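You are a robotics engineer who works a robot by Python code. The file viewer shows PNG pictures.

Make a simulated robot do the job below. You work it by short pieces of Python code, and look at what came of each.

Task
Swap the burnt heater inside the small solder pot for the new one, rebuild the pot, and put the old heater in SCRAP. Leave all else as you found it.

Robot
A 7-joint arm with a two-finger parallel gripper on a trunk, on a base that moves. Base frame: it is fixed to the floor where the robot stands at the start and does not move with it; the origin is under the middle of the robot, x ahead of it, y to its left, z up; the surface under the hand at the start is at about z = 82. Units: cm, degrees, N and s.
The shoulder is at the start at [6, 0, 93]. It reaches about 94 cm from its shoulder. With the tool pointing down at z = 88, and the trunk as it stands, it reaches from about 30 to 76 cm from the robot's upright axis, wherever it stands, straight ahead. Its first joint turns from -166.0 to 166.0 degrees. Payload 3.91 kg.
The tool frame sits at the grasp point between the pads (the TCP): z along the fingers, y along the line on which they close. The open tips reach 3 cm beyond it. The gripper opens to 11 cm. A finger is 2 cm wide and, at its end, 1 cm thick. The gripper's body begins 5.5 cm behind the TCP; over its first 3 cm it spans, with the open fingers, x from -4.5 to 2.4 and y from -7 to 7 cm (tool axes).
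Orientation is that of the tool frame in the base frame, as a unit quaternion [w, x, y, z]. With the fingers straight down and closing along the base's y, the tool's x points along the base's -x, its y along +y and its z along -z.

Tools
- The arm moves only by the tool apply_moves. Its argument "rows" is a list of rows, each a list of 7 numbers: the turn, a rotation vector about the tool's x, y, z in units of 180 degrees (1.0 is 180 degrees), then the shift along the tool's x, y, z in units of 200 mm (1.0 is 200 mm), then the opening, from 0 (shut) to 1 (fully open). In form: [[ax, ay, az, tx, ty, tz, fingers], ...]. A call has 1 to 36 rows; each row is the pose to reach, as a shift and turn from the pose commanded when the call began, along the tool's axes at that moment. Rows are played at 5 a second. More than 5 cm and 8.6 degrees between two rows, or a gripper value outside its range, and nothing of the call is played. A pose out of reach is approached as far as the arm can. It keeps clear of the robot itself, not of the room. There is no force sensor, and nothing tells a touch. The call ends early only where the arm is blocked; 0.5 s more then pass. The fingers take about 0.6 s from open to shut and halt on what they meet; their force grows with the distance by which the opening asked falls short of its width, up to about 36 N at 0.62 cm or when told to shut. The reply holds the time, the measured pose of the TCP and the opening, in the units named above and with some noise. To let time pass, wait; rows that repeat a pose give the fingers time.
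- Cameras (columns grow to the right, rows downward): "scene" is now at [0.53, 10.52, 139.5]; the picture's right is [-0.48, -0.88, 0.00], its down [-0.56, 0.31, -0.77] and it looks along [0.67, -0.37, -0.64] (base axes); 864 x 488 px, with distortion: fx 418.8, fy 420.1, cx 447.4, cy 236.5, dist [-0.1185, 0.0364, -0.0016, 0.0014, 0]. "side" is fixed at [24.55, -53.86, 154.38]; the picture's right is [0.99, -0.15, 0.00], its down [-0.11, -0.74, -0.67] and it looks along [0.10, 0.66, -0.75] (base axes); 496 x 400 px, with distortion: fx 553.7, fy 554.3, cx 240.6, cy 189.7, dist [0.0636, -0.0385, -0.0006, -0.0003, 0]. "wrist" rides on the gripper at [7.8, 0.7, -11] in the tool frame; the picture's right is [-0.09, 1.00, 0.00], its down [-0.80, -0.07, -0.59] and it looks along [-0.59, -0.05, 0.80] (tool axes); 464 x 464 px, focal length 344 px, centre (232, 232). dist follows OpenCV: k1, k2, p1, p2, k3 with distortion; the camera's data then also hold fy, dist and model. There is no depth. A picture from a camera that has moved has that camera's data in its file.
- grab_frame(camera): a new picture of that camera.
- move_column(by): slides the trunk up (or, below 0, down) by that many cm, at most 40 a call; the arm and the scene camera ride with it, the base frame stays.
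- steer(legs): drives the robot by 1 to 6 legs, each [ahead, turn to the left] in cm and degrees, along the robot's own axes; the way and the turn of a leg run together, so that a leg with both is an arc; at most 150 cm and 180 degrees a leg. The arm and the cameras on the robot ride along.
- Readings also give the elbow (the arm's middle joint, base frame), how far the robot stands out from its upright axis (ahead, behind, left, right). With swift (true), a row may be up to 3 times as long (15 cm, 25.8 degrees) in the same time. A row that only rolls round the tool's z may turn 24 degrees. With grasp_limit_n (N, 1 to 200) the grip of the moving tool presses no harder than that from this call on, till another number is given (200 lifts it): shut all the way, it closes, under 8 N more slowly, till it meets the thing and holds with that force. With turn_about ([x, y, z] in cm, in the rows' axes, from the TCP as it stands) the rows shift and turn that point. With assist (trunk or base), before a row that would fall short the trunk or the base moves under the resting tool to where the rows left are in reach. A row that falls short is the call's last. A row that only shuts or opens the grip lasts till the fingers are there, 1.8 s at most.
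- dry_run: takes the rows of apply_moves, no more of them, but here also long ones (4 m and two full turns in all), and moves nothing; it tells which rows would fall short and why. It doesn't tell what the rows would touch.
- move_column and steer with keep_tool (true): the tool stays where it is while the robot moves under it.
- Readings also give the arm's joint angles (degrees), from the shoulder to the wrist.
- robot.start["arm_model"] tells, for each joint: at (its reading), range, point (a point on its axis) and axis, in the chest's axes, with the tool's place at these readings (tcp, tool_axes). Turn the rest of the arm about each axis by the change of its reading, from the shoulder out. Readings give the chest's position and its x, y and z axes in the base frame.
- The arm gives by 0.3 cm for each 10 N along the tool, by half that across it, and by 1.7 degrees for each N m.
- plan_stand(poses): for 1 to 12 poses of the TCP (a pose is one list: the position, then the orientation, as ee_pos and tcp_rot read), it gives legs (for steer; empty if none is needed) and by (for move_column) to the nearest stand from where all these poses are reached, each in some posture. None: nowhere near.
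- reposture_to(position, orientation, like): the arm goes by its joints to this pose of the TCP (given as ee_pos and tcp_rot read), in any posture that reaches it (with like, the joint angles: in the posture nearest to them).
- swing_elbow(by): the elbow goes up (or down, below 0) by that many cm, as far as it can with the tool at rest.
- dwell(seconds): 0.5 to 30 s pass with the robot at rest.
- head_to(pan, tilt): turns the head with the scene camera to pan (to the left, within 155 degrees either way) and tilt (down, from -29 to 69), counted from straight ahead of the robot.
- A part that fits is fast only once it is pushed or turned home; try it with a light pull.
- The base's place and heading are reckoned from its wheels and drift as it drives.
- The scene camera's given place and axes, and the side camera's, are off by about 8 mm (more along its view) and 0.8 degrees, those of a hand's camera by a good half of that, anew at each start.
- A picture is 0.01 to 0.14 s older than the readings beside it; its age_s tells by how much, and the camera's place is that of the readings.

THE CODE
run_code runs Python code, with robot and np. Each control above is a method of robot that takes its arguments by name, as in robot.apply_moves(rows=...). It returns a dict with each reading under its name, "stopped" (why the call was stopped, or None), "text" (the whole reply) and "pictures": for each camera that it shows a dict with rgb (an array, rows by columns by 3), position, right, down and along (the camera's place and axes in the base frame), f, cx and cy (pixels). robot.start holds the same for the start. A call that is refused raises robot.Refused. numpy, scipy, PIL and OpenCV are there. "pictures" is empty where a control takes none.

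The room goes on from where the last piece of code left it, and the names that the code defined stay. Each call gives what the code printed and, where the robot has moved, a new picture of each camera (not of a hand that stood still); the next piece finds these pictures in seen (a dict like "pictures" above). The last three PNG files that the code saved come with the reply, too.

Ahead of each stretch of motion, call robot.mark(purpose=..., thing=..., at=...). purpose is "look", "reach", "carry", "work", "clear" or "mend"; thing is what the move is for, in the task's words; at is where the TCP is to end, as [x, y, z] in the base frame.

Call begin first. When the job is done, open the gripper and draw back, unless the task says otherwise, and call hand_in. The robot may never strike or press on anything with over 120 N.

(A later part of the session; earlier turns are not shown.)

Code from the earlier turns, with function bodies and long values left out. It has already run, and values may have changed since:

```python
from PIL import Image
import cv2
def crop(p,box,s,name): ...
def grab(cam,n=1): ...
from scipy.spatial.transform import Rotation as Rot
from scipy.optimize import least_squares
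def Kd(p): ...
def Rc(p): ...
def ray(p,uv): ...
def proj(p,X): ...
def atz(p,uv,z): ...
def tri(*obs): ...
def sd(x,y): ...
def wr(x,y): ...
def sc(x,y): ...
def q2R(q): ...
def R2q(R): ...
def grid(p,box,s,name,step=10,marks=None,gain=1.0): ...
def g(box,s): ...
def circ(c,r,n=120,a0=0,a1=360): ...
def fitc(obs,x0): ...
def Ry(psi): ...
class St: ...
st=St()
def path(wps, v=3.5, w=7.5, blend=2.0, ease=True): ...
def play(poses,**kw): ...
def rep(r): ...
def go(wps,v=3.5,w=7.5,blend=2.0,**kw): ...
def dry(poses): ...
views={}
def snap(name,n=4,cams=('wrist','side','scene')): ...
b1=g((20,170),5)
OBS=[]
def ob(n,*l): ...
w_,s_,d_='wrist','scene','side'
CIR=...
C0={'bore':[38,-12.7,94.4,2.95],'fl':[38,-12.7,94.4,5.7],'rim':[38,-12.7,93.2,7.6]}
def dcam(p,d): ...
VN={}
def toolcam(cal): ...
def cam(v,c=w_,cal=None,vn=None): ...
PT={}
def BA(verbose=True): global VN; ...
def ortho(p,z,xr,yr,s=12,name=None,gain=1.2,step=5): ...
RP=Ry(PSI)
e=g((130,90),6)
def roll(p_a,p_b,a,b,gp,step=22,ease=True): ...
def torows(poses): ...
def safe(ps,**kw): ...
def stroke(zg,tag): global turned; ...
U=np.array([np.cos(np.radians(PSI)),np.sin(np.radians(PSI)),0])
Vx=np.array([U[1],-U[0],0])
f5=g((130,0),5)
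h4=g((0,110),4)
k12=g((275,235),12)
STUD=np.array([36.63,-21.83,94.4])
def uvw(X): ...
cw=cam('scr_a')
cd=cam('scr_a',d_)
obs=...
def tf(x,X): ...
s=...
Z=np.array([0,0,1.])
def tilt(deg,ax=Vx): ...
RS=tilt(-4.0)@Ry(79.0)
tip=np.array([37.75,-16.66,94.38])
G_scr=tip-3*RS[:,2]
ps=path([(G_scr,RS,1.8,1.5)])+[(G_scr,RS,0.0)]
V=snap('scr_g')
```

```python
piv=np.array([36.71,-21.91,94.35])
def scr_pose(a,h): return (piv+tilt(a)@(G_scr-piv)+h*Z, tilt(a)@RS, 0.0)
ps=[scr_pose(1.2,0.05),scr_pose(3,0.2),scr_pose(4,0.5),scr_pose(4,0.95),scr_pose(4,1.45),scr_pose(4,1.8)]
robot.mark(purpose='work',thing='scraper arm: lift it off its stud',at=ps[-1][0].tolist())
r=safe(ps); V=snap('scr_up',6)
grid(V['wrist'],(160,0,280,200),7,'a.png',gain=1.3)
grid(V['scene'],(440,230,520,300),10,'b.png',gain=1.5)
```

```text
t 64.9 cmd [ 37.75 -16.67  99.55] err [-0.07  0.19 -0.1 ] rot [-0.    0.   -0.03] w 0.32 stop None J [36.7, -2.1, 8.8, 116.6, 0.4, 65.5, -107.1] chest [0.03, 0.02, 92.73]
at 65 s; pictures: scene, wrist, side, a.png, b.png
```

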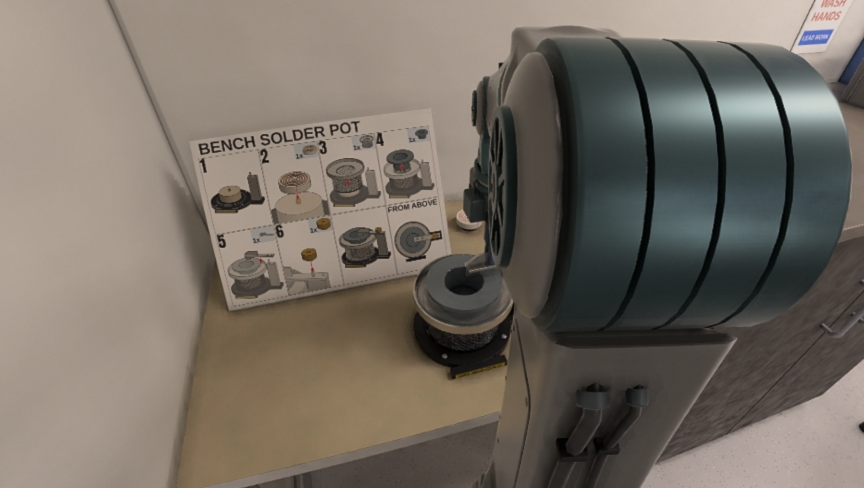

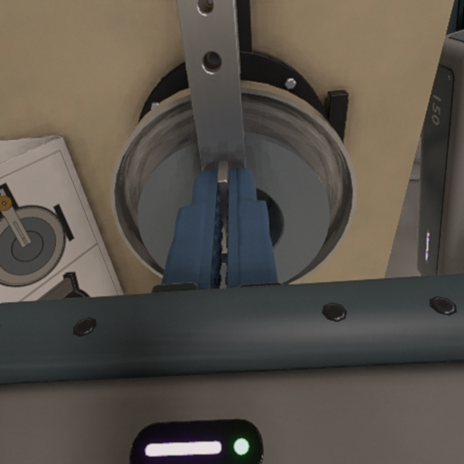

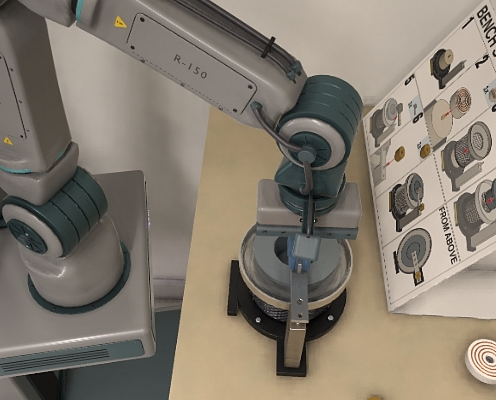

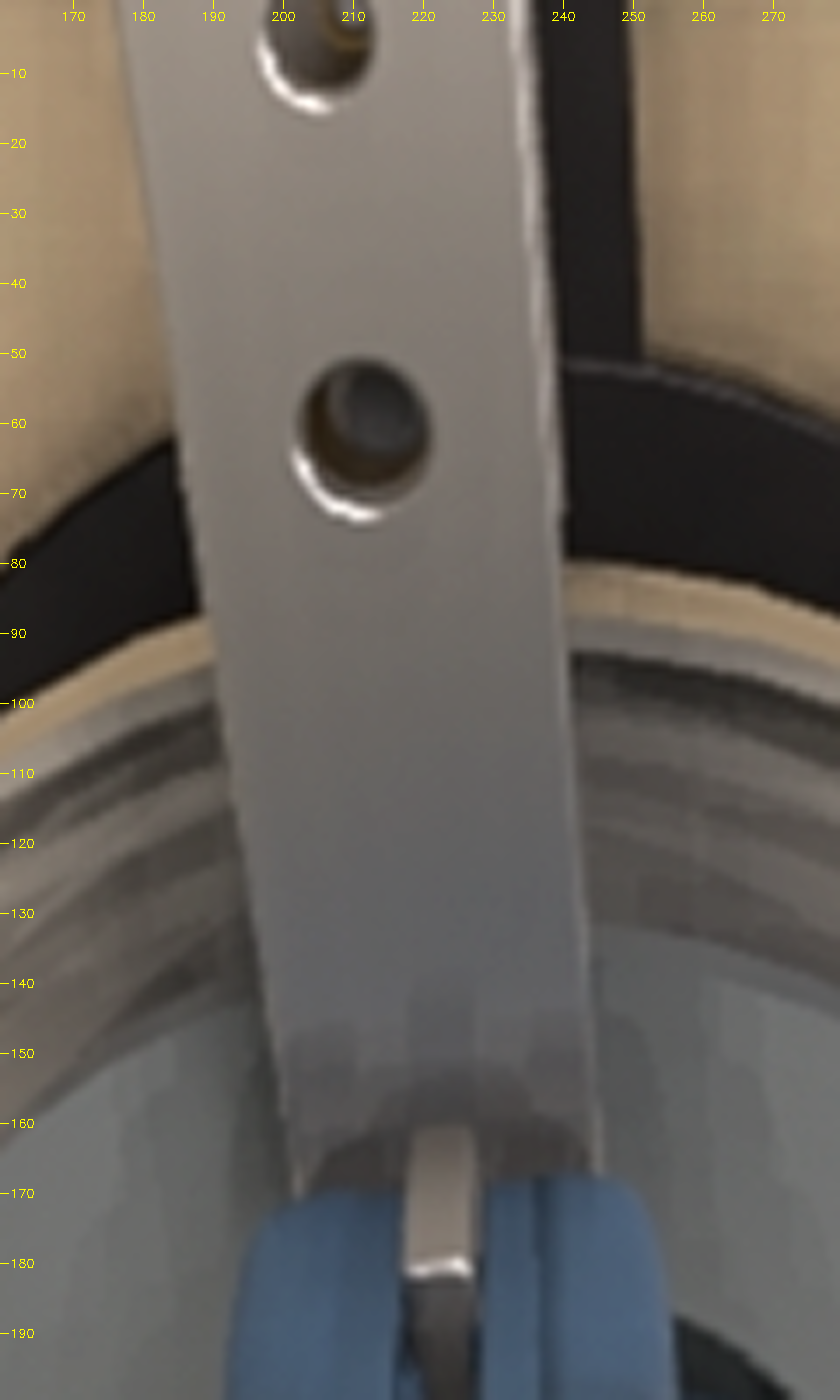

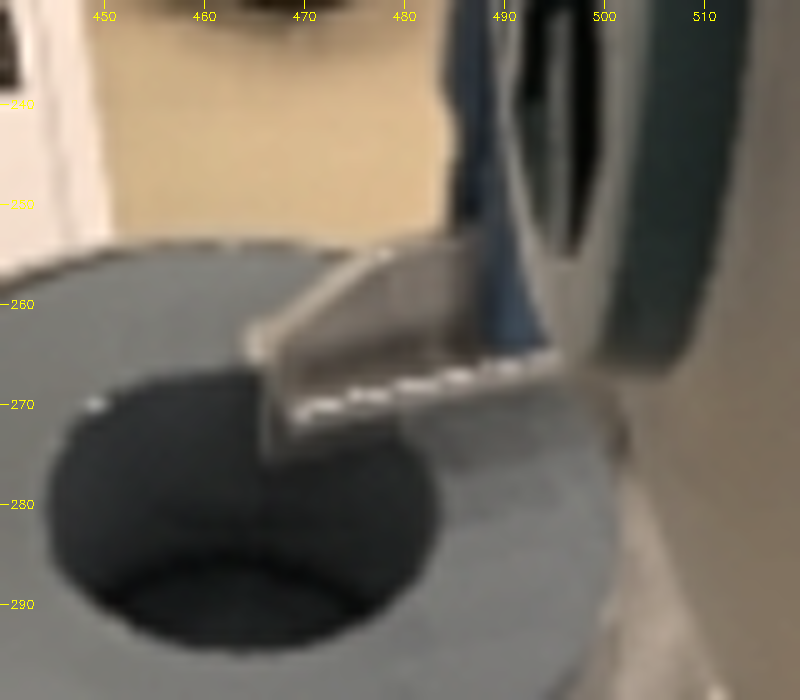

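```python
Sx=grab('scene',12); views['scr_up']['scene']=Sx
def side_ortho(p,P0,e1,e2,r1,r2,s,name,gain=2.0):
    a=np.arange(r1[0],r1[1],1/s); b=np.arange(r2[1],r2[0],-1/s); B,A=np.meshgrid(b,a,indexing='ij')
    Pw=P0+A.reshape(-1,1)*e1+B.reshape(-1,1)*e2; uv=proj(p,Pw).astype(np.float32)
    im=cv2.remap(np.clip(p['rgb']*gain,0,255).astype(np.uint8),uv[:,0].reshape(A.shape),uv[:,1].reshape(A.shape),cv2.INTER_CUBIC)
    for x in range(int(np.ceil(r1[0])),int(r1[1])+1):
        cv2.putText(im,str(x),(int((x-r1[0])*s)-5,14),0,.5,(255,255,0),1)
        for y in range(int(np.ceil(r2[0])),int(r2[1])+1): cv2.circle(im,(int((x-r1[0])*s),int((r2[1]-y)*s)),1,(0,255,255),-1)
    for y in range(int(np.ceil(r2[0])),int(r2[1])+1): cv2.putText(im,str(y),(2,int((r2[1]-y)*s)+4),0,.5,(255,255,0),1)
    Image.fromarray(im).save(name)
side_ortho(cam('scr_up',s_),STUD+[0,0,1.8]-0.2*Vx,U,Z,(2,12),(-4,4),80,'a.png',2.4)
side_ortho(cam('1',s_),STUD-0.2*Vx,U,Z,(2,12),(-4,4),80,'b.png',2.4)
grid(Sx,(238,245,280,275),20,'c.png',gain=1.4)
```

```text
at 65 s; pictures: a.png, b.png, c.png
```

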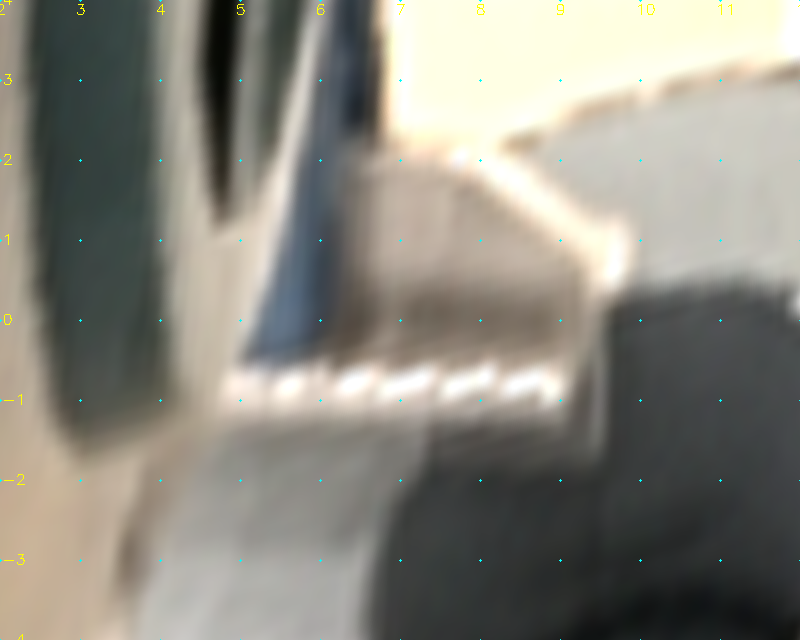

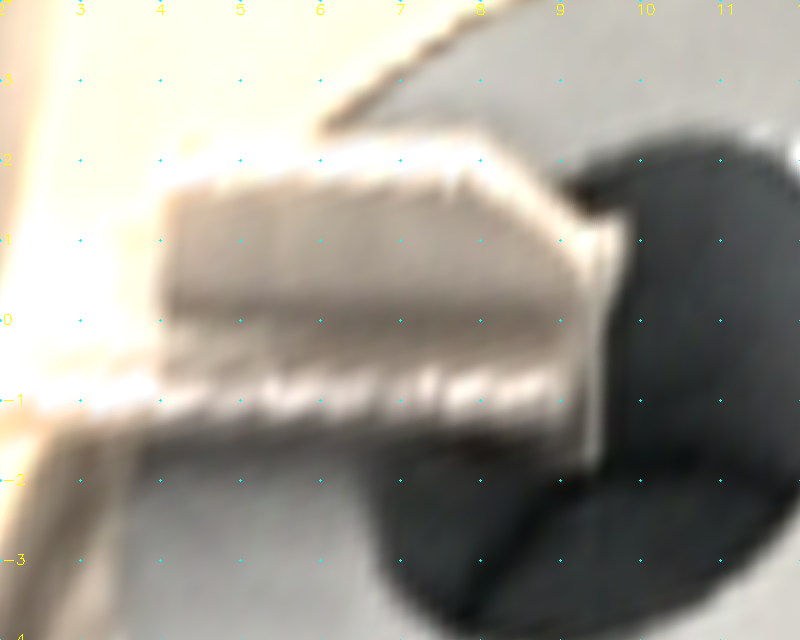

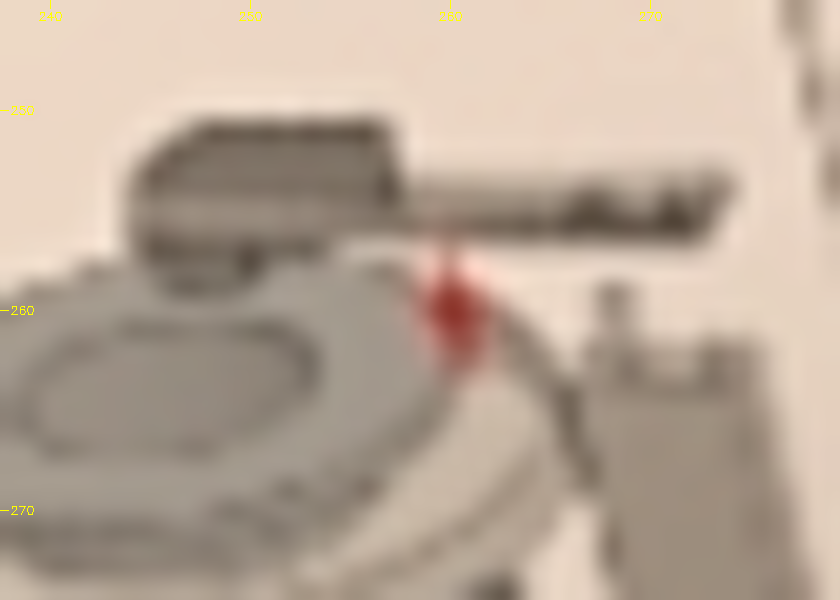

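```python
RL=tilt(4)@RS; RT=tilt(9.1)@RL
P_scr=np.array([51.5,-29.5,83.85])-3*RT[:,2]; print(P_scr)
robot.mark(purpose='carry',thing='scraper arm',at=P_scr.tolist())
ps=path([(st.p+[0,0,2.0],None,None,1.8),([48.5,-24.5,101.0],tilt(3)@RL,None),([51.3,-29.5,94],RT,None),(P_scr+[0,0,1.5],RT,None,2.8),(P_scr,RT,None,0.7)])
print(len(ps)); r=safe(ps); V=snap('scr_d')
grid(V['wrist'],(130,0,330,280),5,'a.png',gain=1.3)
```

```text
[ 51.41 -29.96  86.81]
14
t 67.9 cmd [ 51.41 -29.96  86.81] err [ 0.02 -0.04  0.01] rot [-0.6   0.19  0.1 ] w 0.32 stop None J [41.4, 33.4, 7.3, 89.1, 4.3, 61.2, -116.5] chest [0.01, 0.04, 92.74]
at 68 s; pictures: scene, wrist, side, a.png
```

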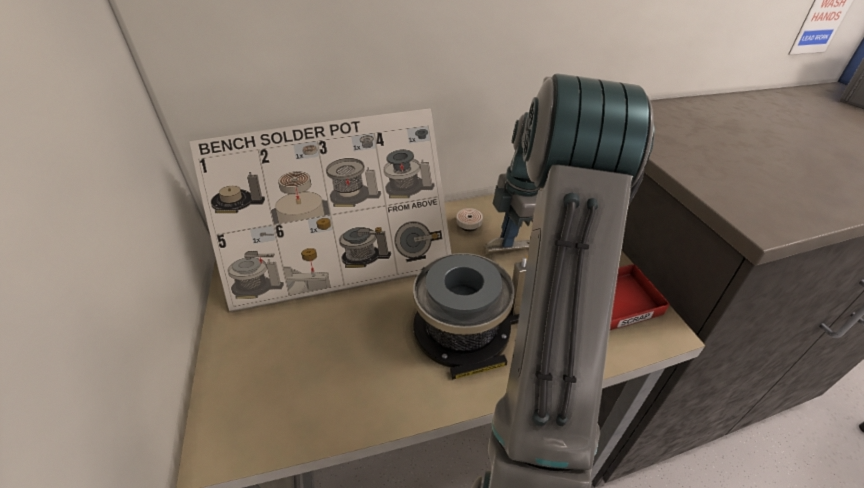

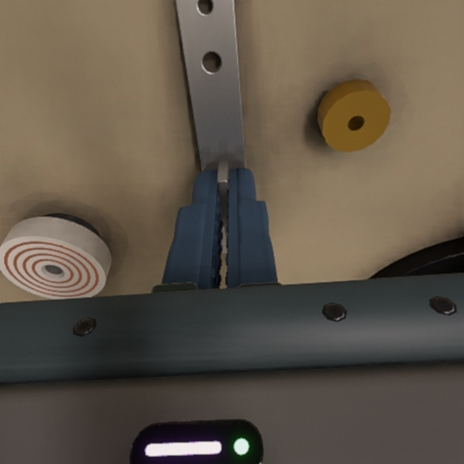

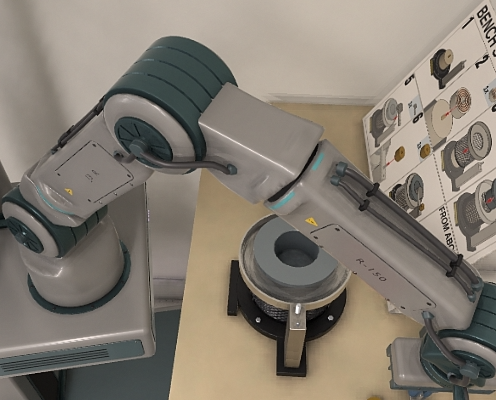

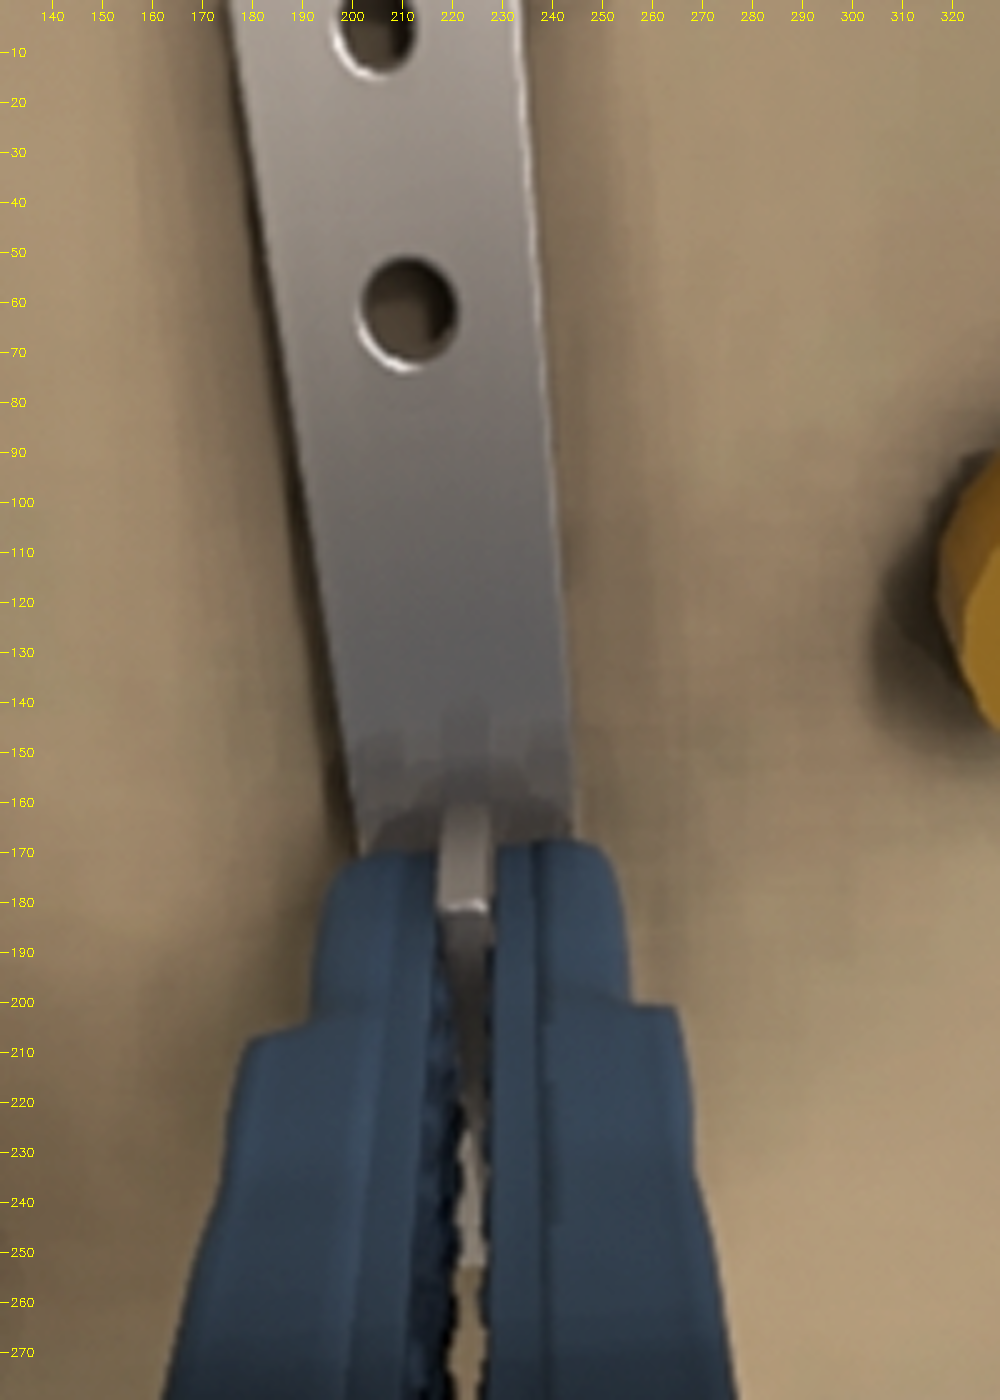

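```python
Sx=grab('scene',10); views['scr_d']['scene']=Sx
grid(Sx,(475,225,535,270),16,'a.png',gain=1.5)
grid(Sx,(405,240,535,345),9,'b.png',gain=1.7)
grid(V['wrist'],(0,190,130,310),8,'c.png',gain=1.5)
```

```text
at 68 s; pictures: a.png, b.png, c.png
```

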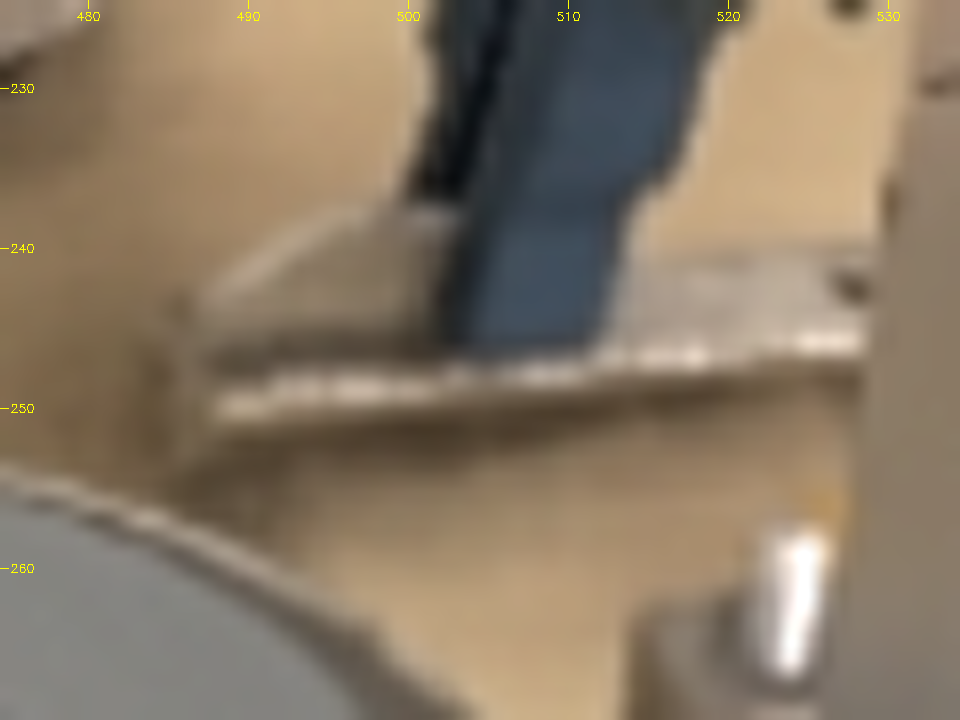

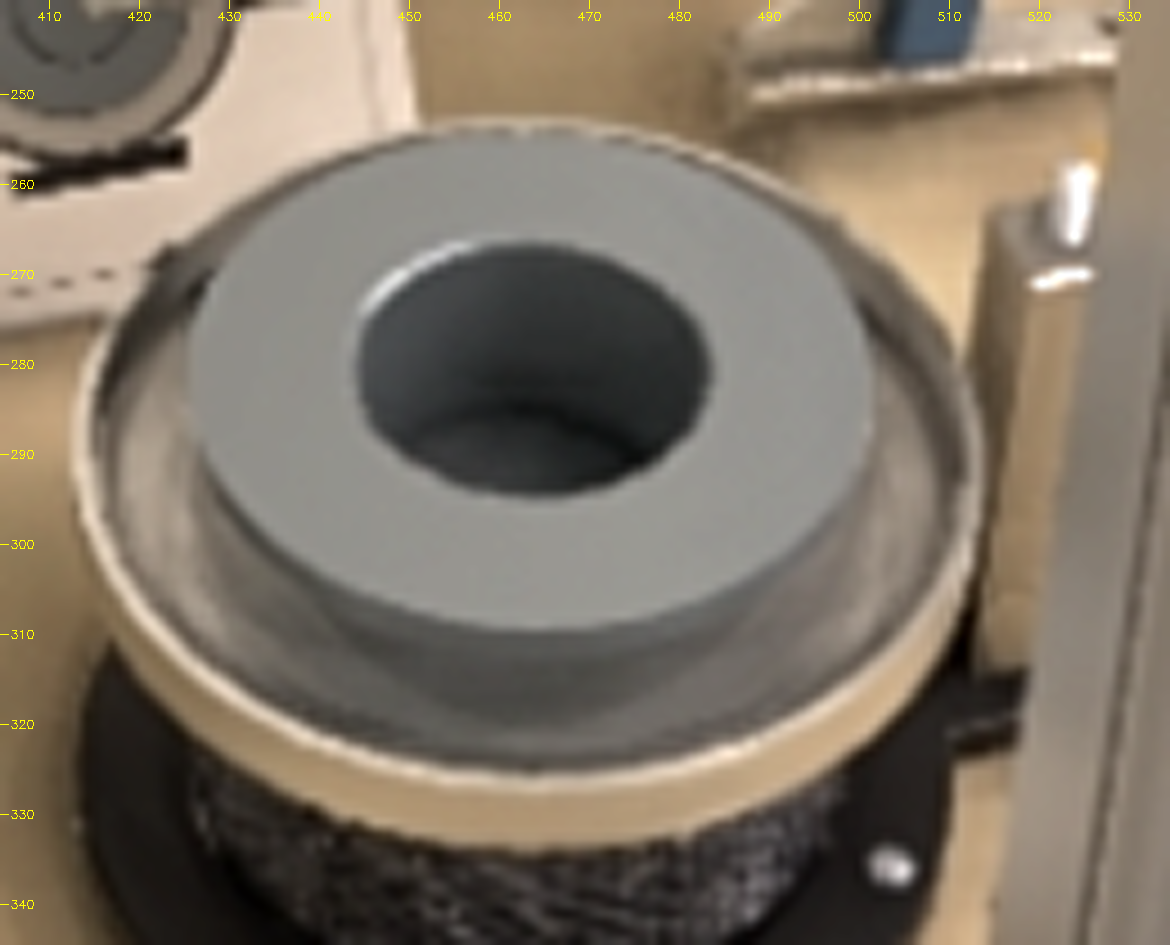

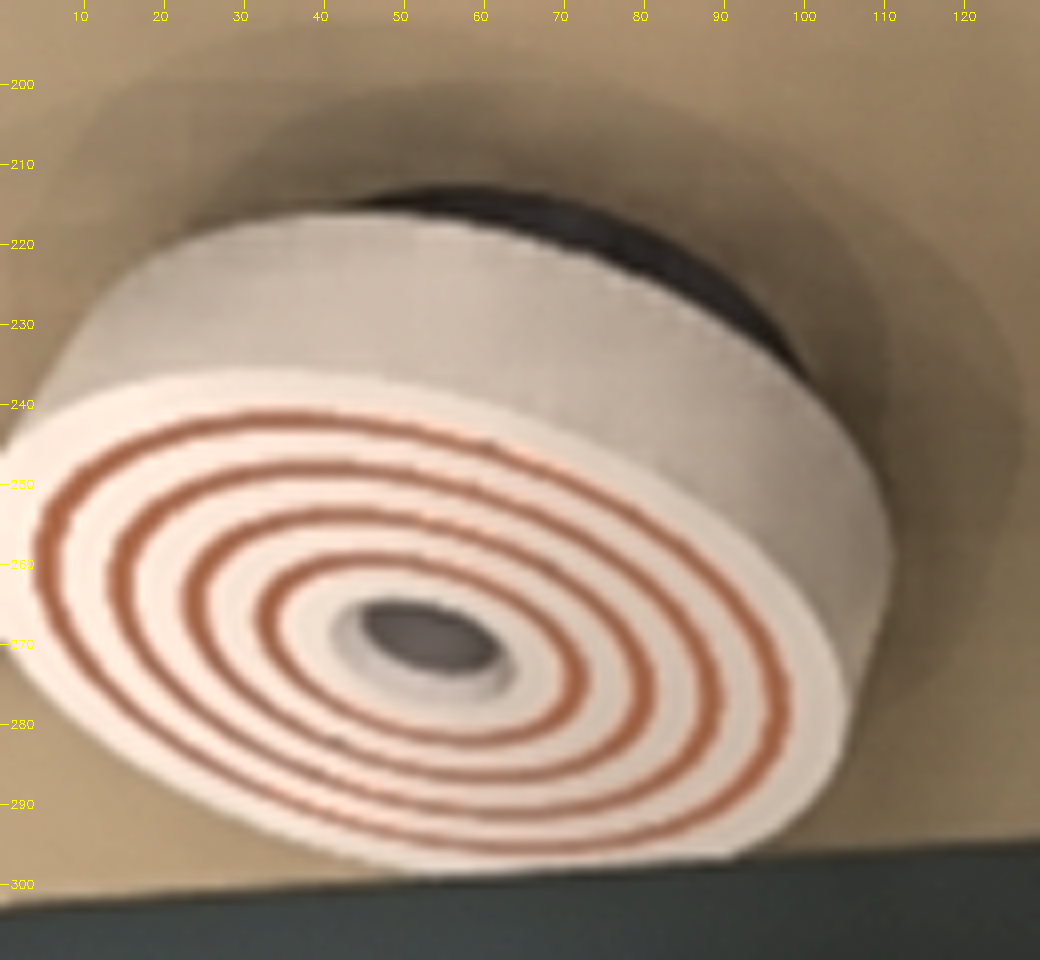

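```python
robot.mark(purpose='clear',thing='scraper arm',at=(P_scr-3.5*RT[:,2]).tolist())
r=play([(P_scr,RT,2.0/11)]); V=snap('scr_rel',4)
grid(V['wrist'],(130,0,330,280),4,'a.png',gain=1.3)
PC=np.array([38.59,-12.27,0]); OFF=np.array([0.05,-0.09,0.05])
G_cr=PC+4.31*Vx+[0,0,95.15]+OFF; print(G_cr)
robot.mark(purpose='reach',thing='crucible of the solder pot',at=G_cr.tolist())
ps=path([(P_scr-3.5*RT[:,2],None,None,2.2),([50.5,-27,98],tilt(3)@RP,3.0),(G_cr+[1.5,-3,5.5],RP,4.2),(G_cr+[0,0,3.0],RP,4.2,2.5)])
r=safe(ps); V=snap('cr_a')
c=cam('cr_a')
grid(V['wrist'],(110,20,464,300),4,'b.png',gain=1.3,marks=[proj(c,circ(C0[n][:3],C0[n][3])) for n in ('bore','fl','rim')])
```

```text
t 68.5 cmd [ 51.41 -29.96  86.81] err [-0.01  0.14 -0.09] rot [-0.3  -0.16 -0.01] w 2.02 stop None J [41.5, 33.6, 7.4, 89.1, 4.6, 61.1, -116.6] chest [0.03, 0.02, 92.72]
[ 42.86 -13.22  95.2 ]
t 71.3 cmd [ 42.86 -13.22  98.2 ] err [-0.02 -0.05 -0.26] rot [-0.02 -0.16 -0.11] w 4.24 stop None J [29.7, 3.5, 10.3, 112.9, -0.7, 63.4, -97.5] chest [0.03, 0.02, 92.73]
at 71 s; pictures: scene, wrist, side, a.png, b.png
```

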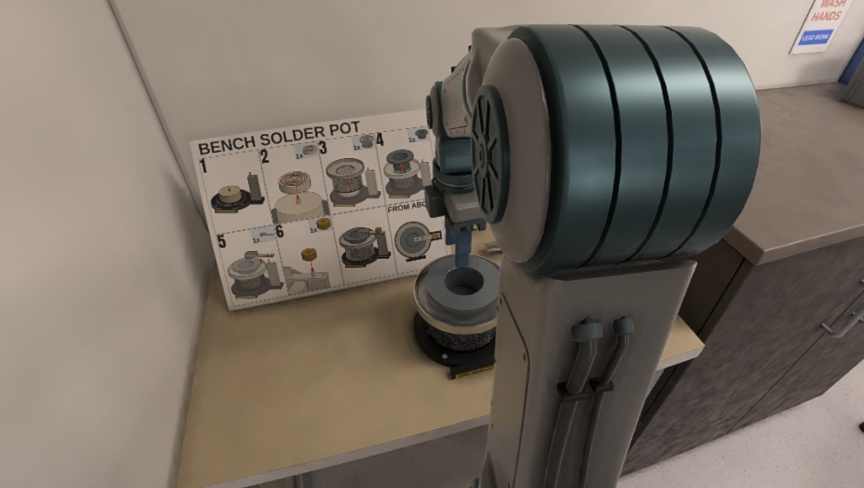

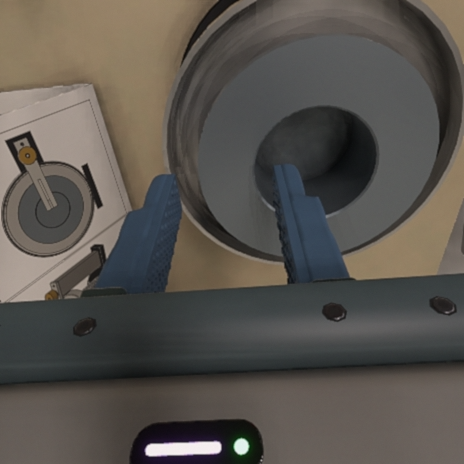

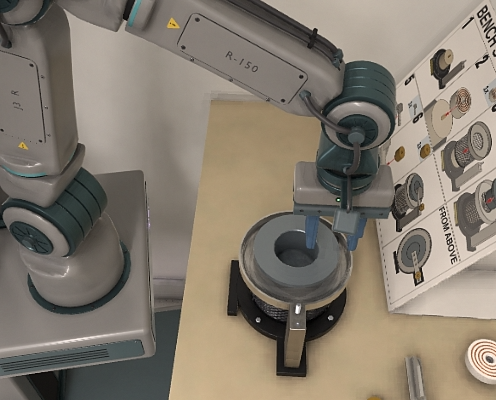

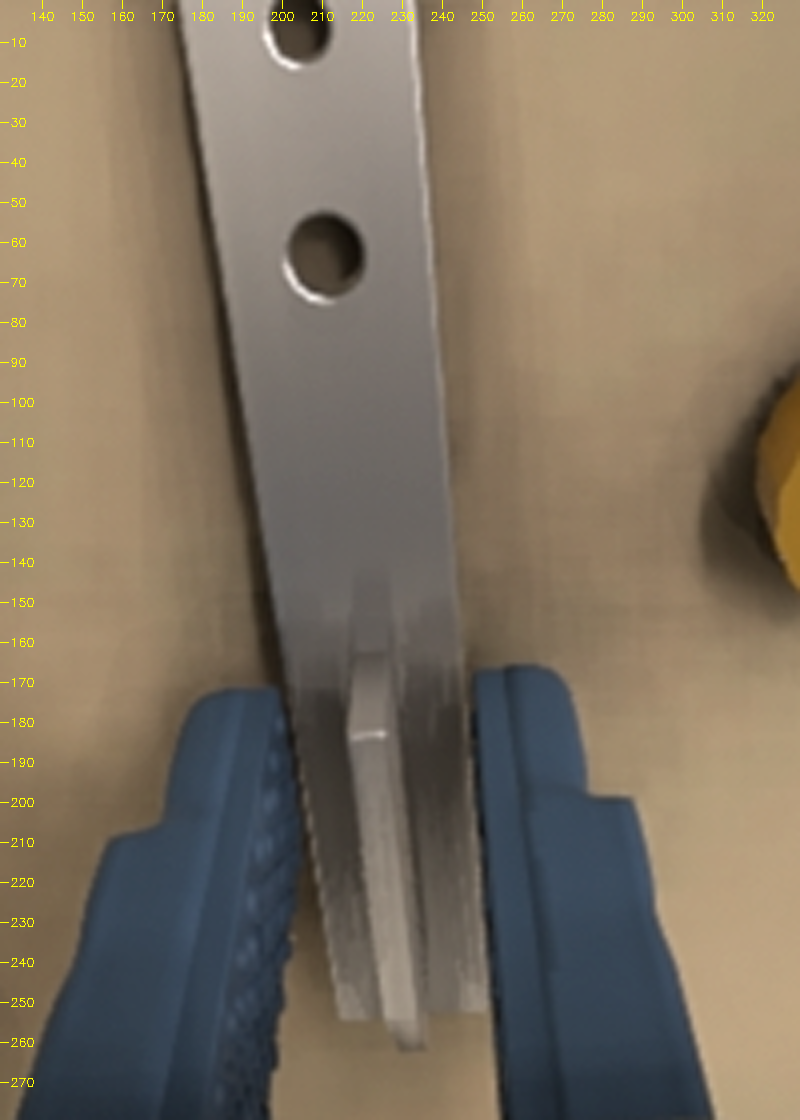

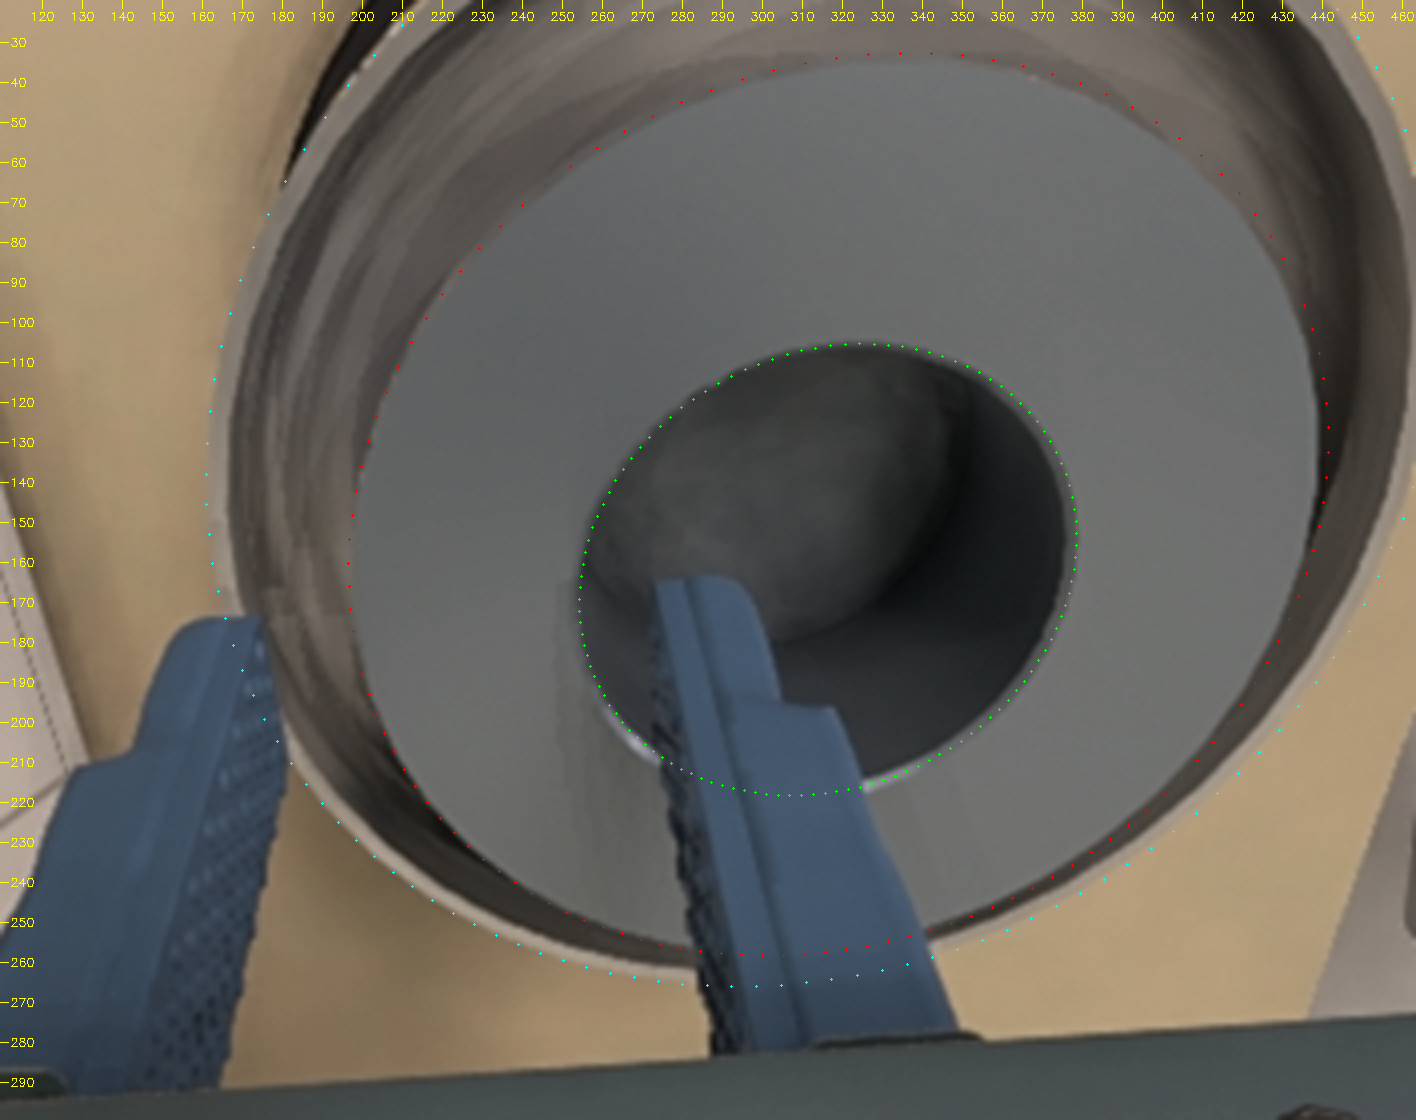

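```python
G_cr=np.array([42.84,-13.17,95.25])
robot.mark(purpose='reach',thing='crucible of the solder pot',at=G_cr.tolist())
r=safe(path([(G_cr,RP,4.0,1.6)])+[(G_cr,RP,0.0)]); V=snap('cr_g')
c=cam('cr_g')
grid(V['wrist'],(110,20,464,300),4,'b.png',gain=1.3,marks=[proj(c,circ(C0[n][:3],C0[n][3])) for n in ('bore','fl','rim')])
c=cam('cr_a'); b4=g((110,20),4)
for z in (88,88.5,89,89.5,90): print(z,[round(float(np.hypot(*(atz(c,b4(*a),z)[:2]-PC[:2]))),2) for a in [(780,642),(880,600),(950,520),(972,440),(620,605)]])
```

```text
t 72.8 cmd [ 42.84 -13.17  95.25] err [ 0.   -0.04 -0.06] rot [ 0.27  0.22 -0.27] w 2.8 stop None J [29.4, 5.4, 10.3, 115.6, -1.0, 59.3, -96.9] chest [0.03, 0.03, 92.73]
88 [3.66, 3.67, 3.56, 3.37, 3.45]
88.5 [3.37, 3.38, 3.32, 3.19, 3.27]
89 [3.09, 3.1, 3.08, 3.03, 3.11]
89.5 [2.8, 2.81, 2.86, 2.88, 2.96]
90 [2.52, 2.53, 2.64, 2.74, 2.82]
at 73 s; pictures: scene, wrist, side, b.png
```

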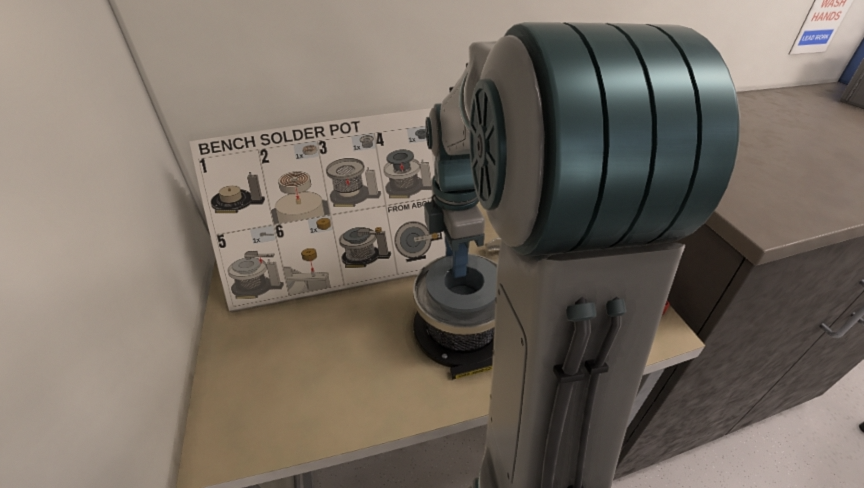

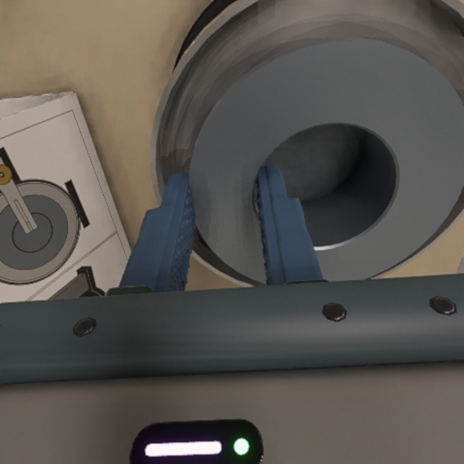

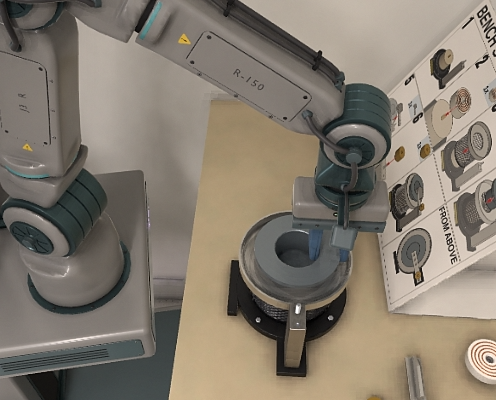

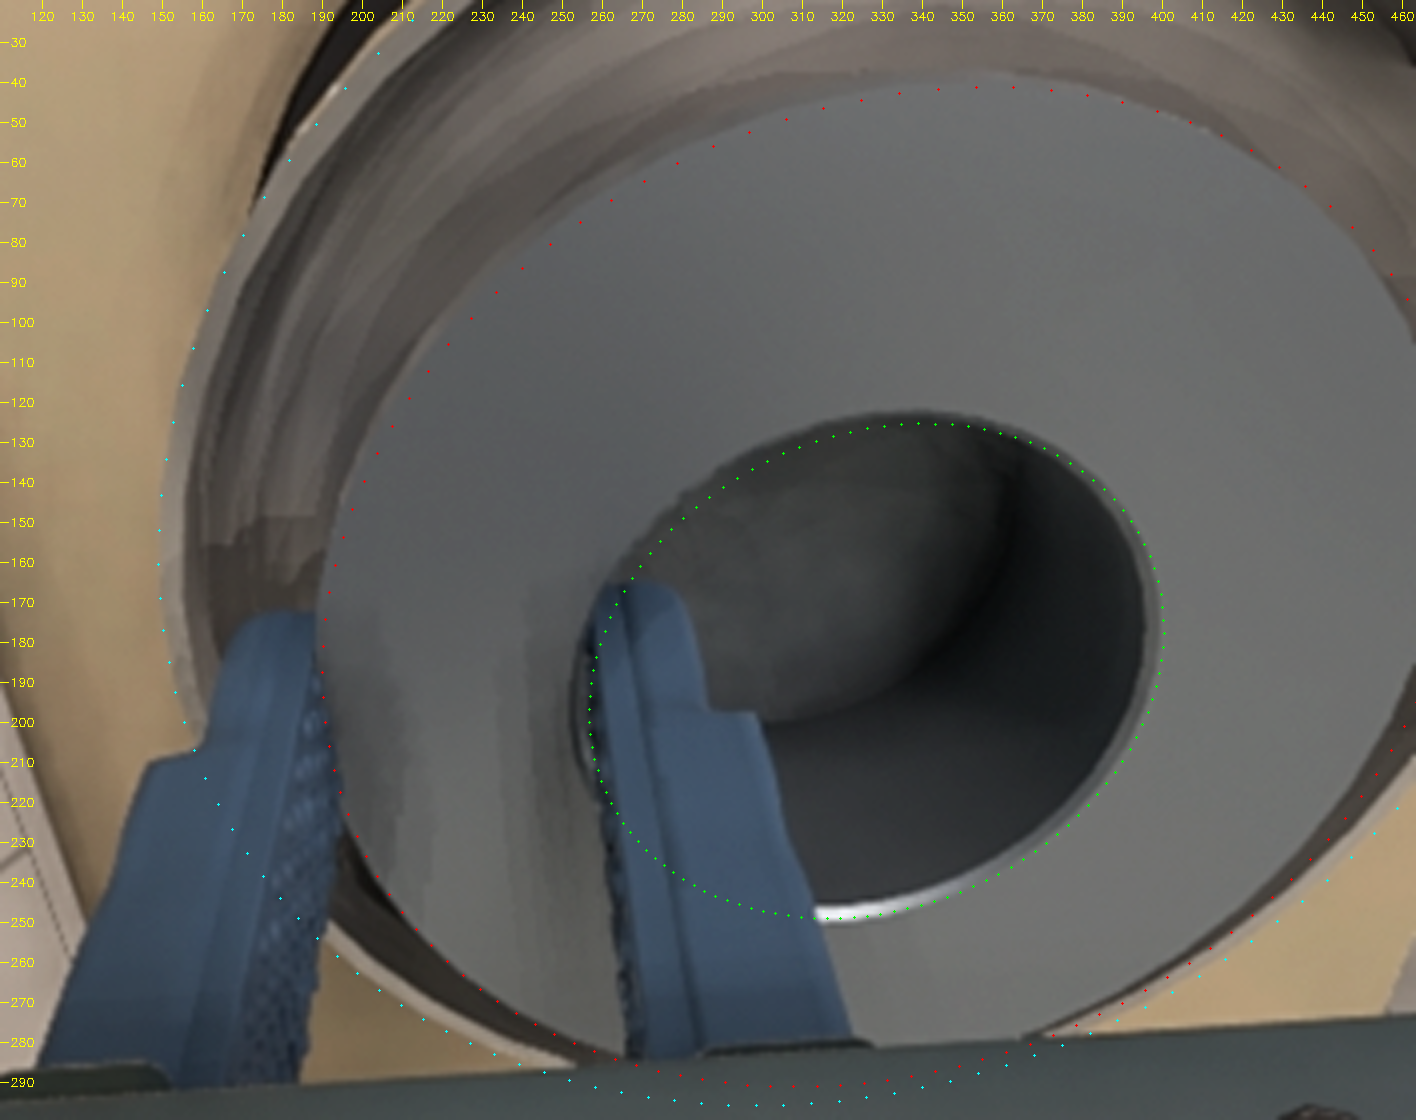

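```python
robot.mark(purpose='carry',thing='crucible',at=(G_cr+[0,0,5.3]).tolist())
r=safe(path([(G_cr+[0,0,5.3],RP,None,1.4)])); V=snap('cr_up')
c=cam('cr_up')
grid(V['wrist'],(110,0,464,300),4,'b.png',gain=1.3,marks=[proj(cam('cr_g'),circ(C0[n][:3],C0[n][3])) for n in ('bore','fl')]+[proj(c,circ(C0['rim'][:3],C0['rim'][3]))])
grid(V['scene'],(405,215,535,345),8,'a.png',gain=1.7)
```

```text
t 74.5 cmd [ 42.84 -13.17 100.55] err [-0.01 -0.04 -0.01] rot [ 0.13 -0.34 -0.11] w 2.79 stop None J [29.4, 2.1, 9.9, 110.3, -0.2, 67.3, -97.8] chest [0.06, 0.01, 92.73]
at 74 s; pictures: scene, wrist, side, b.png, a.png
```

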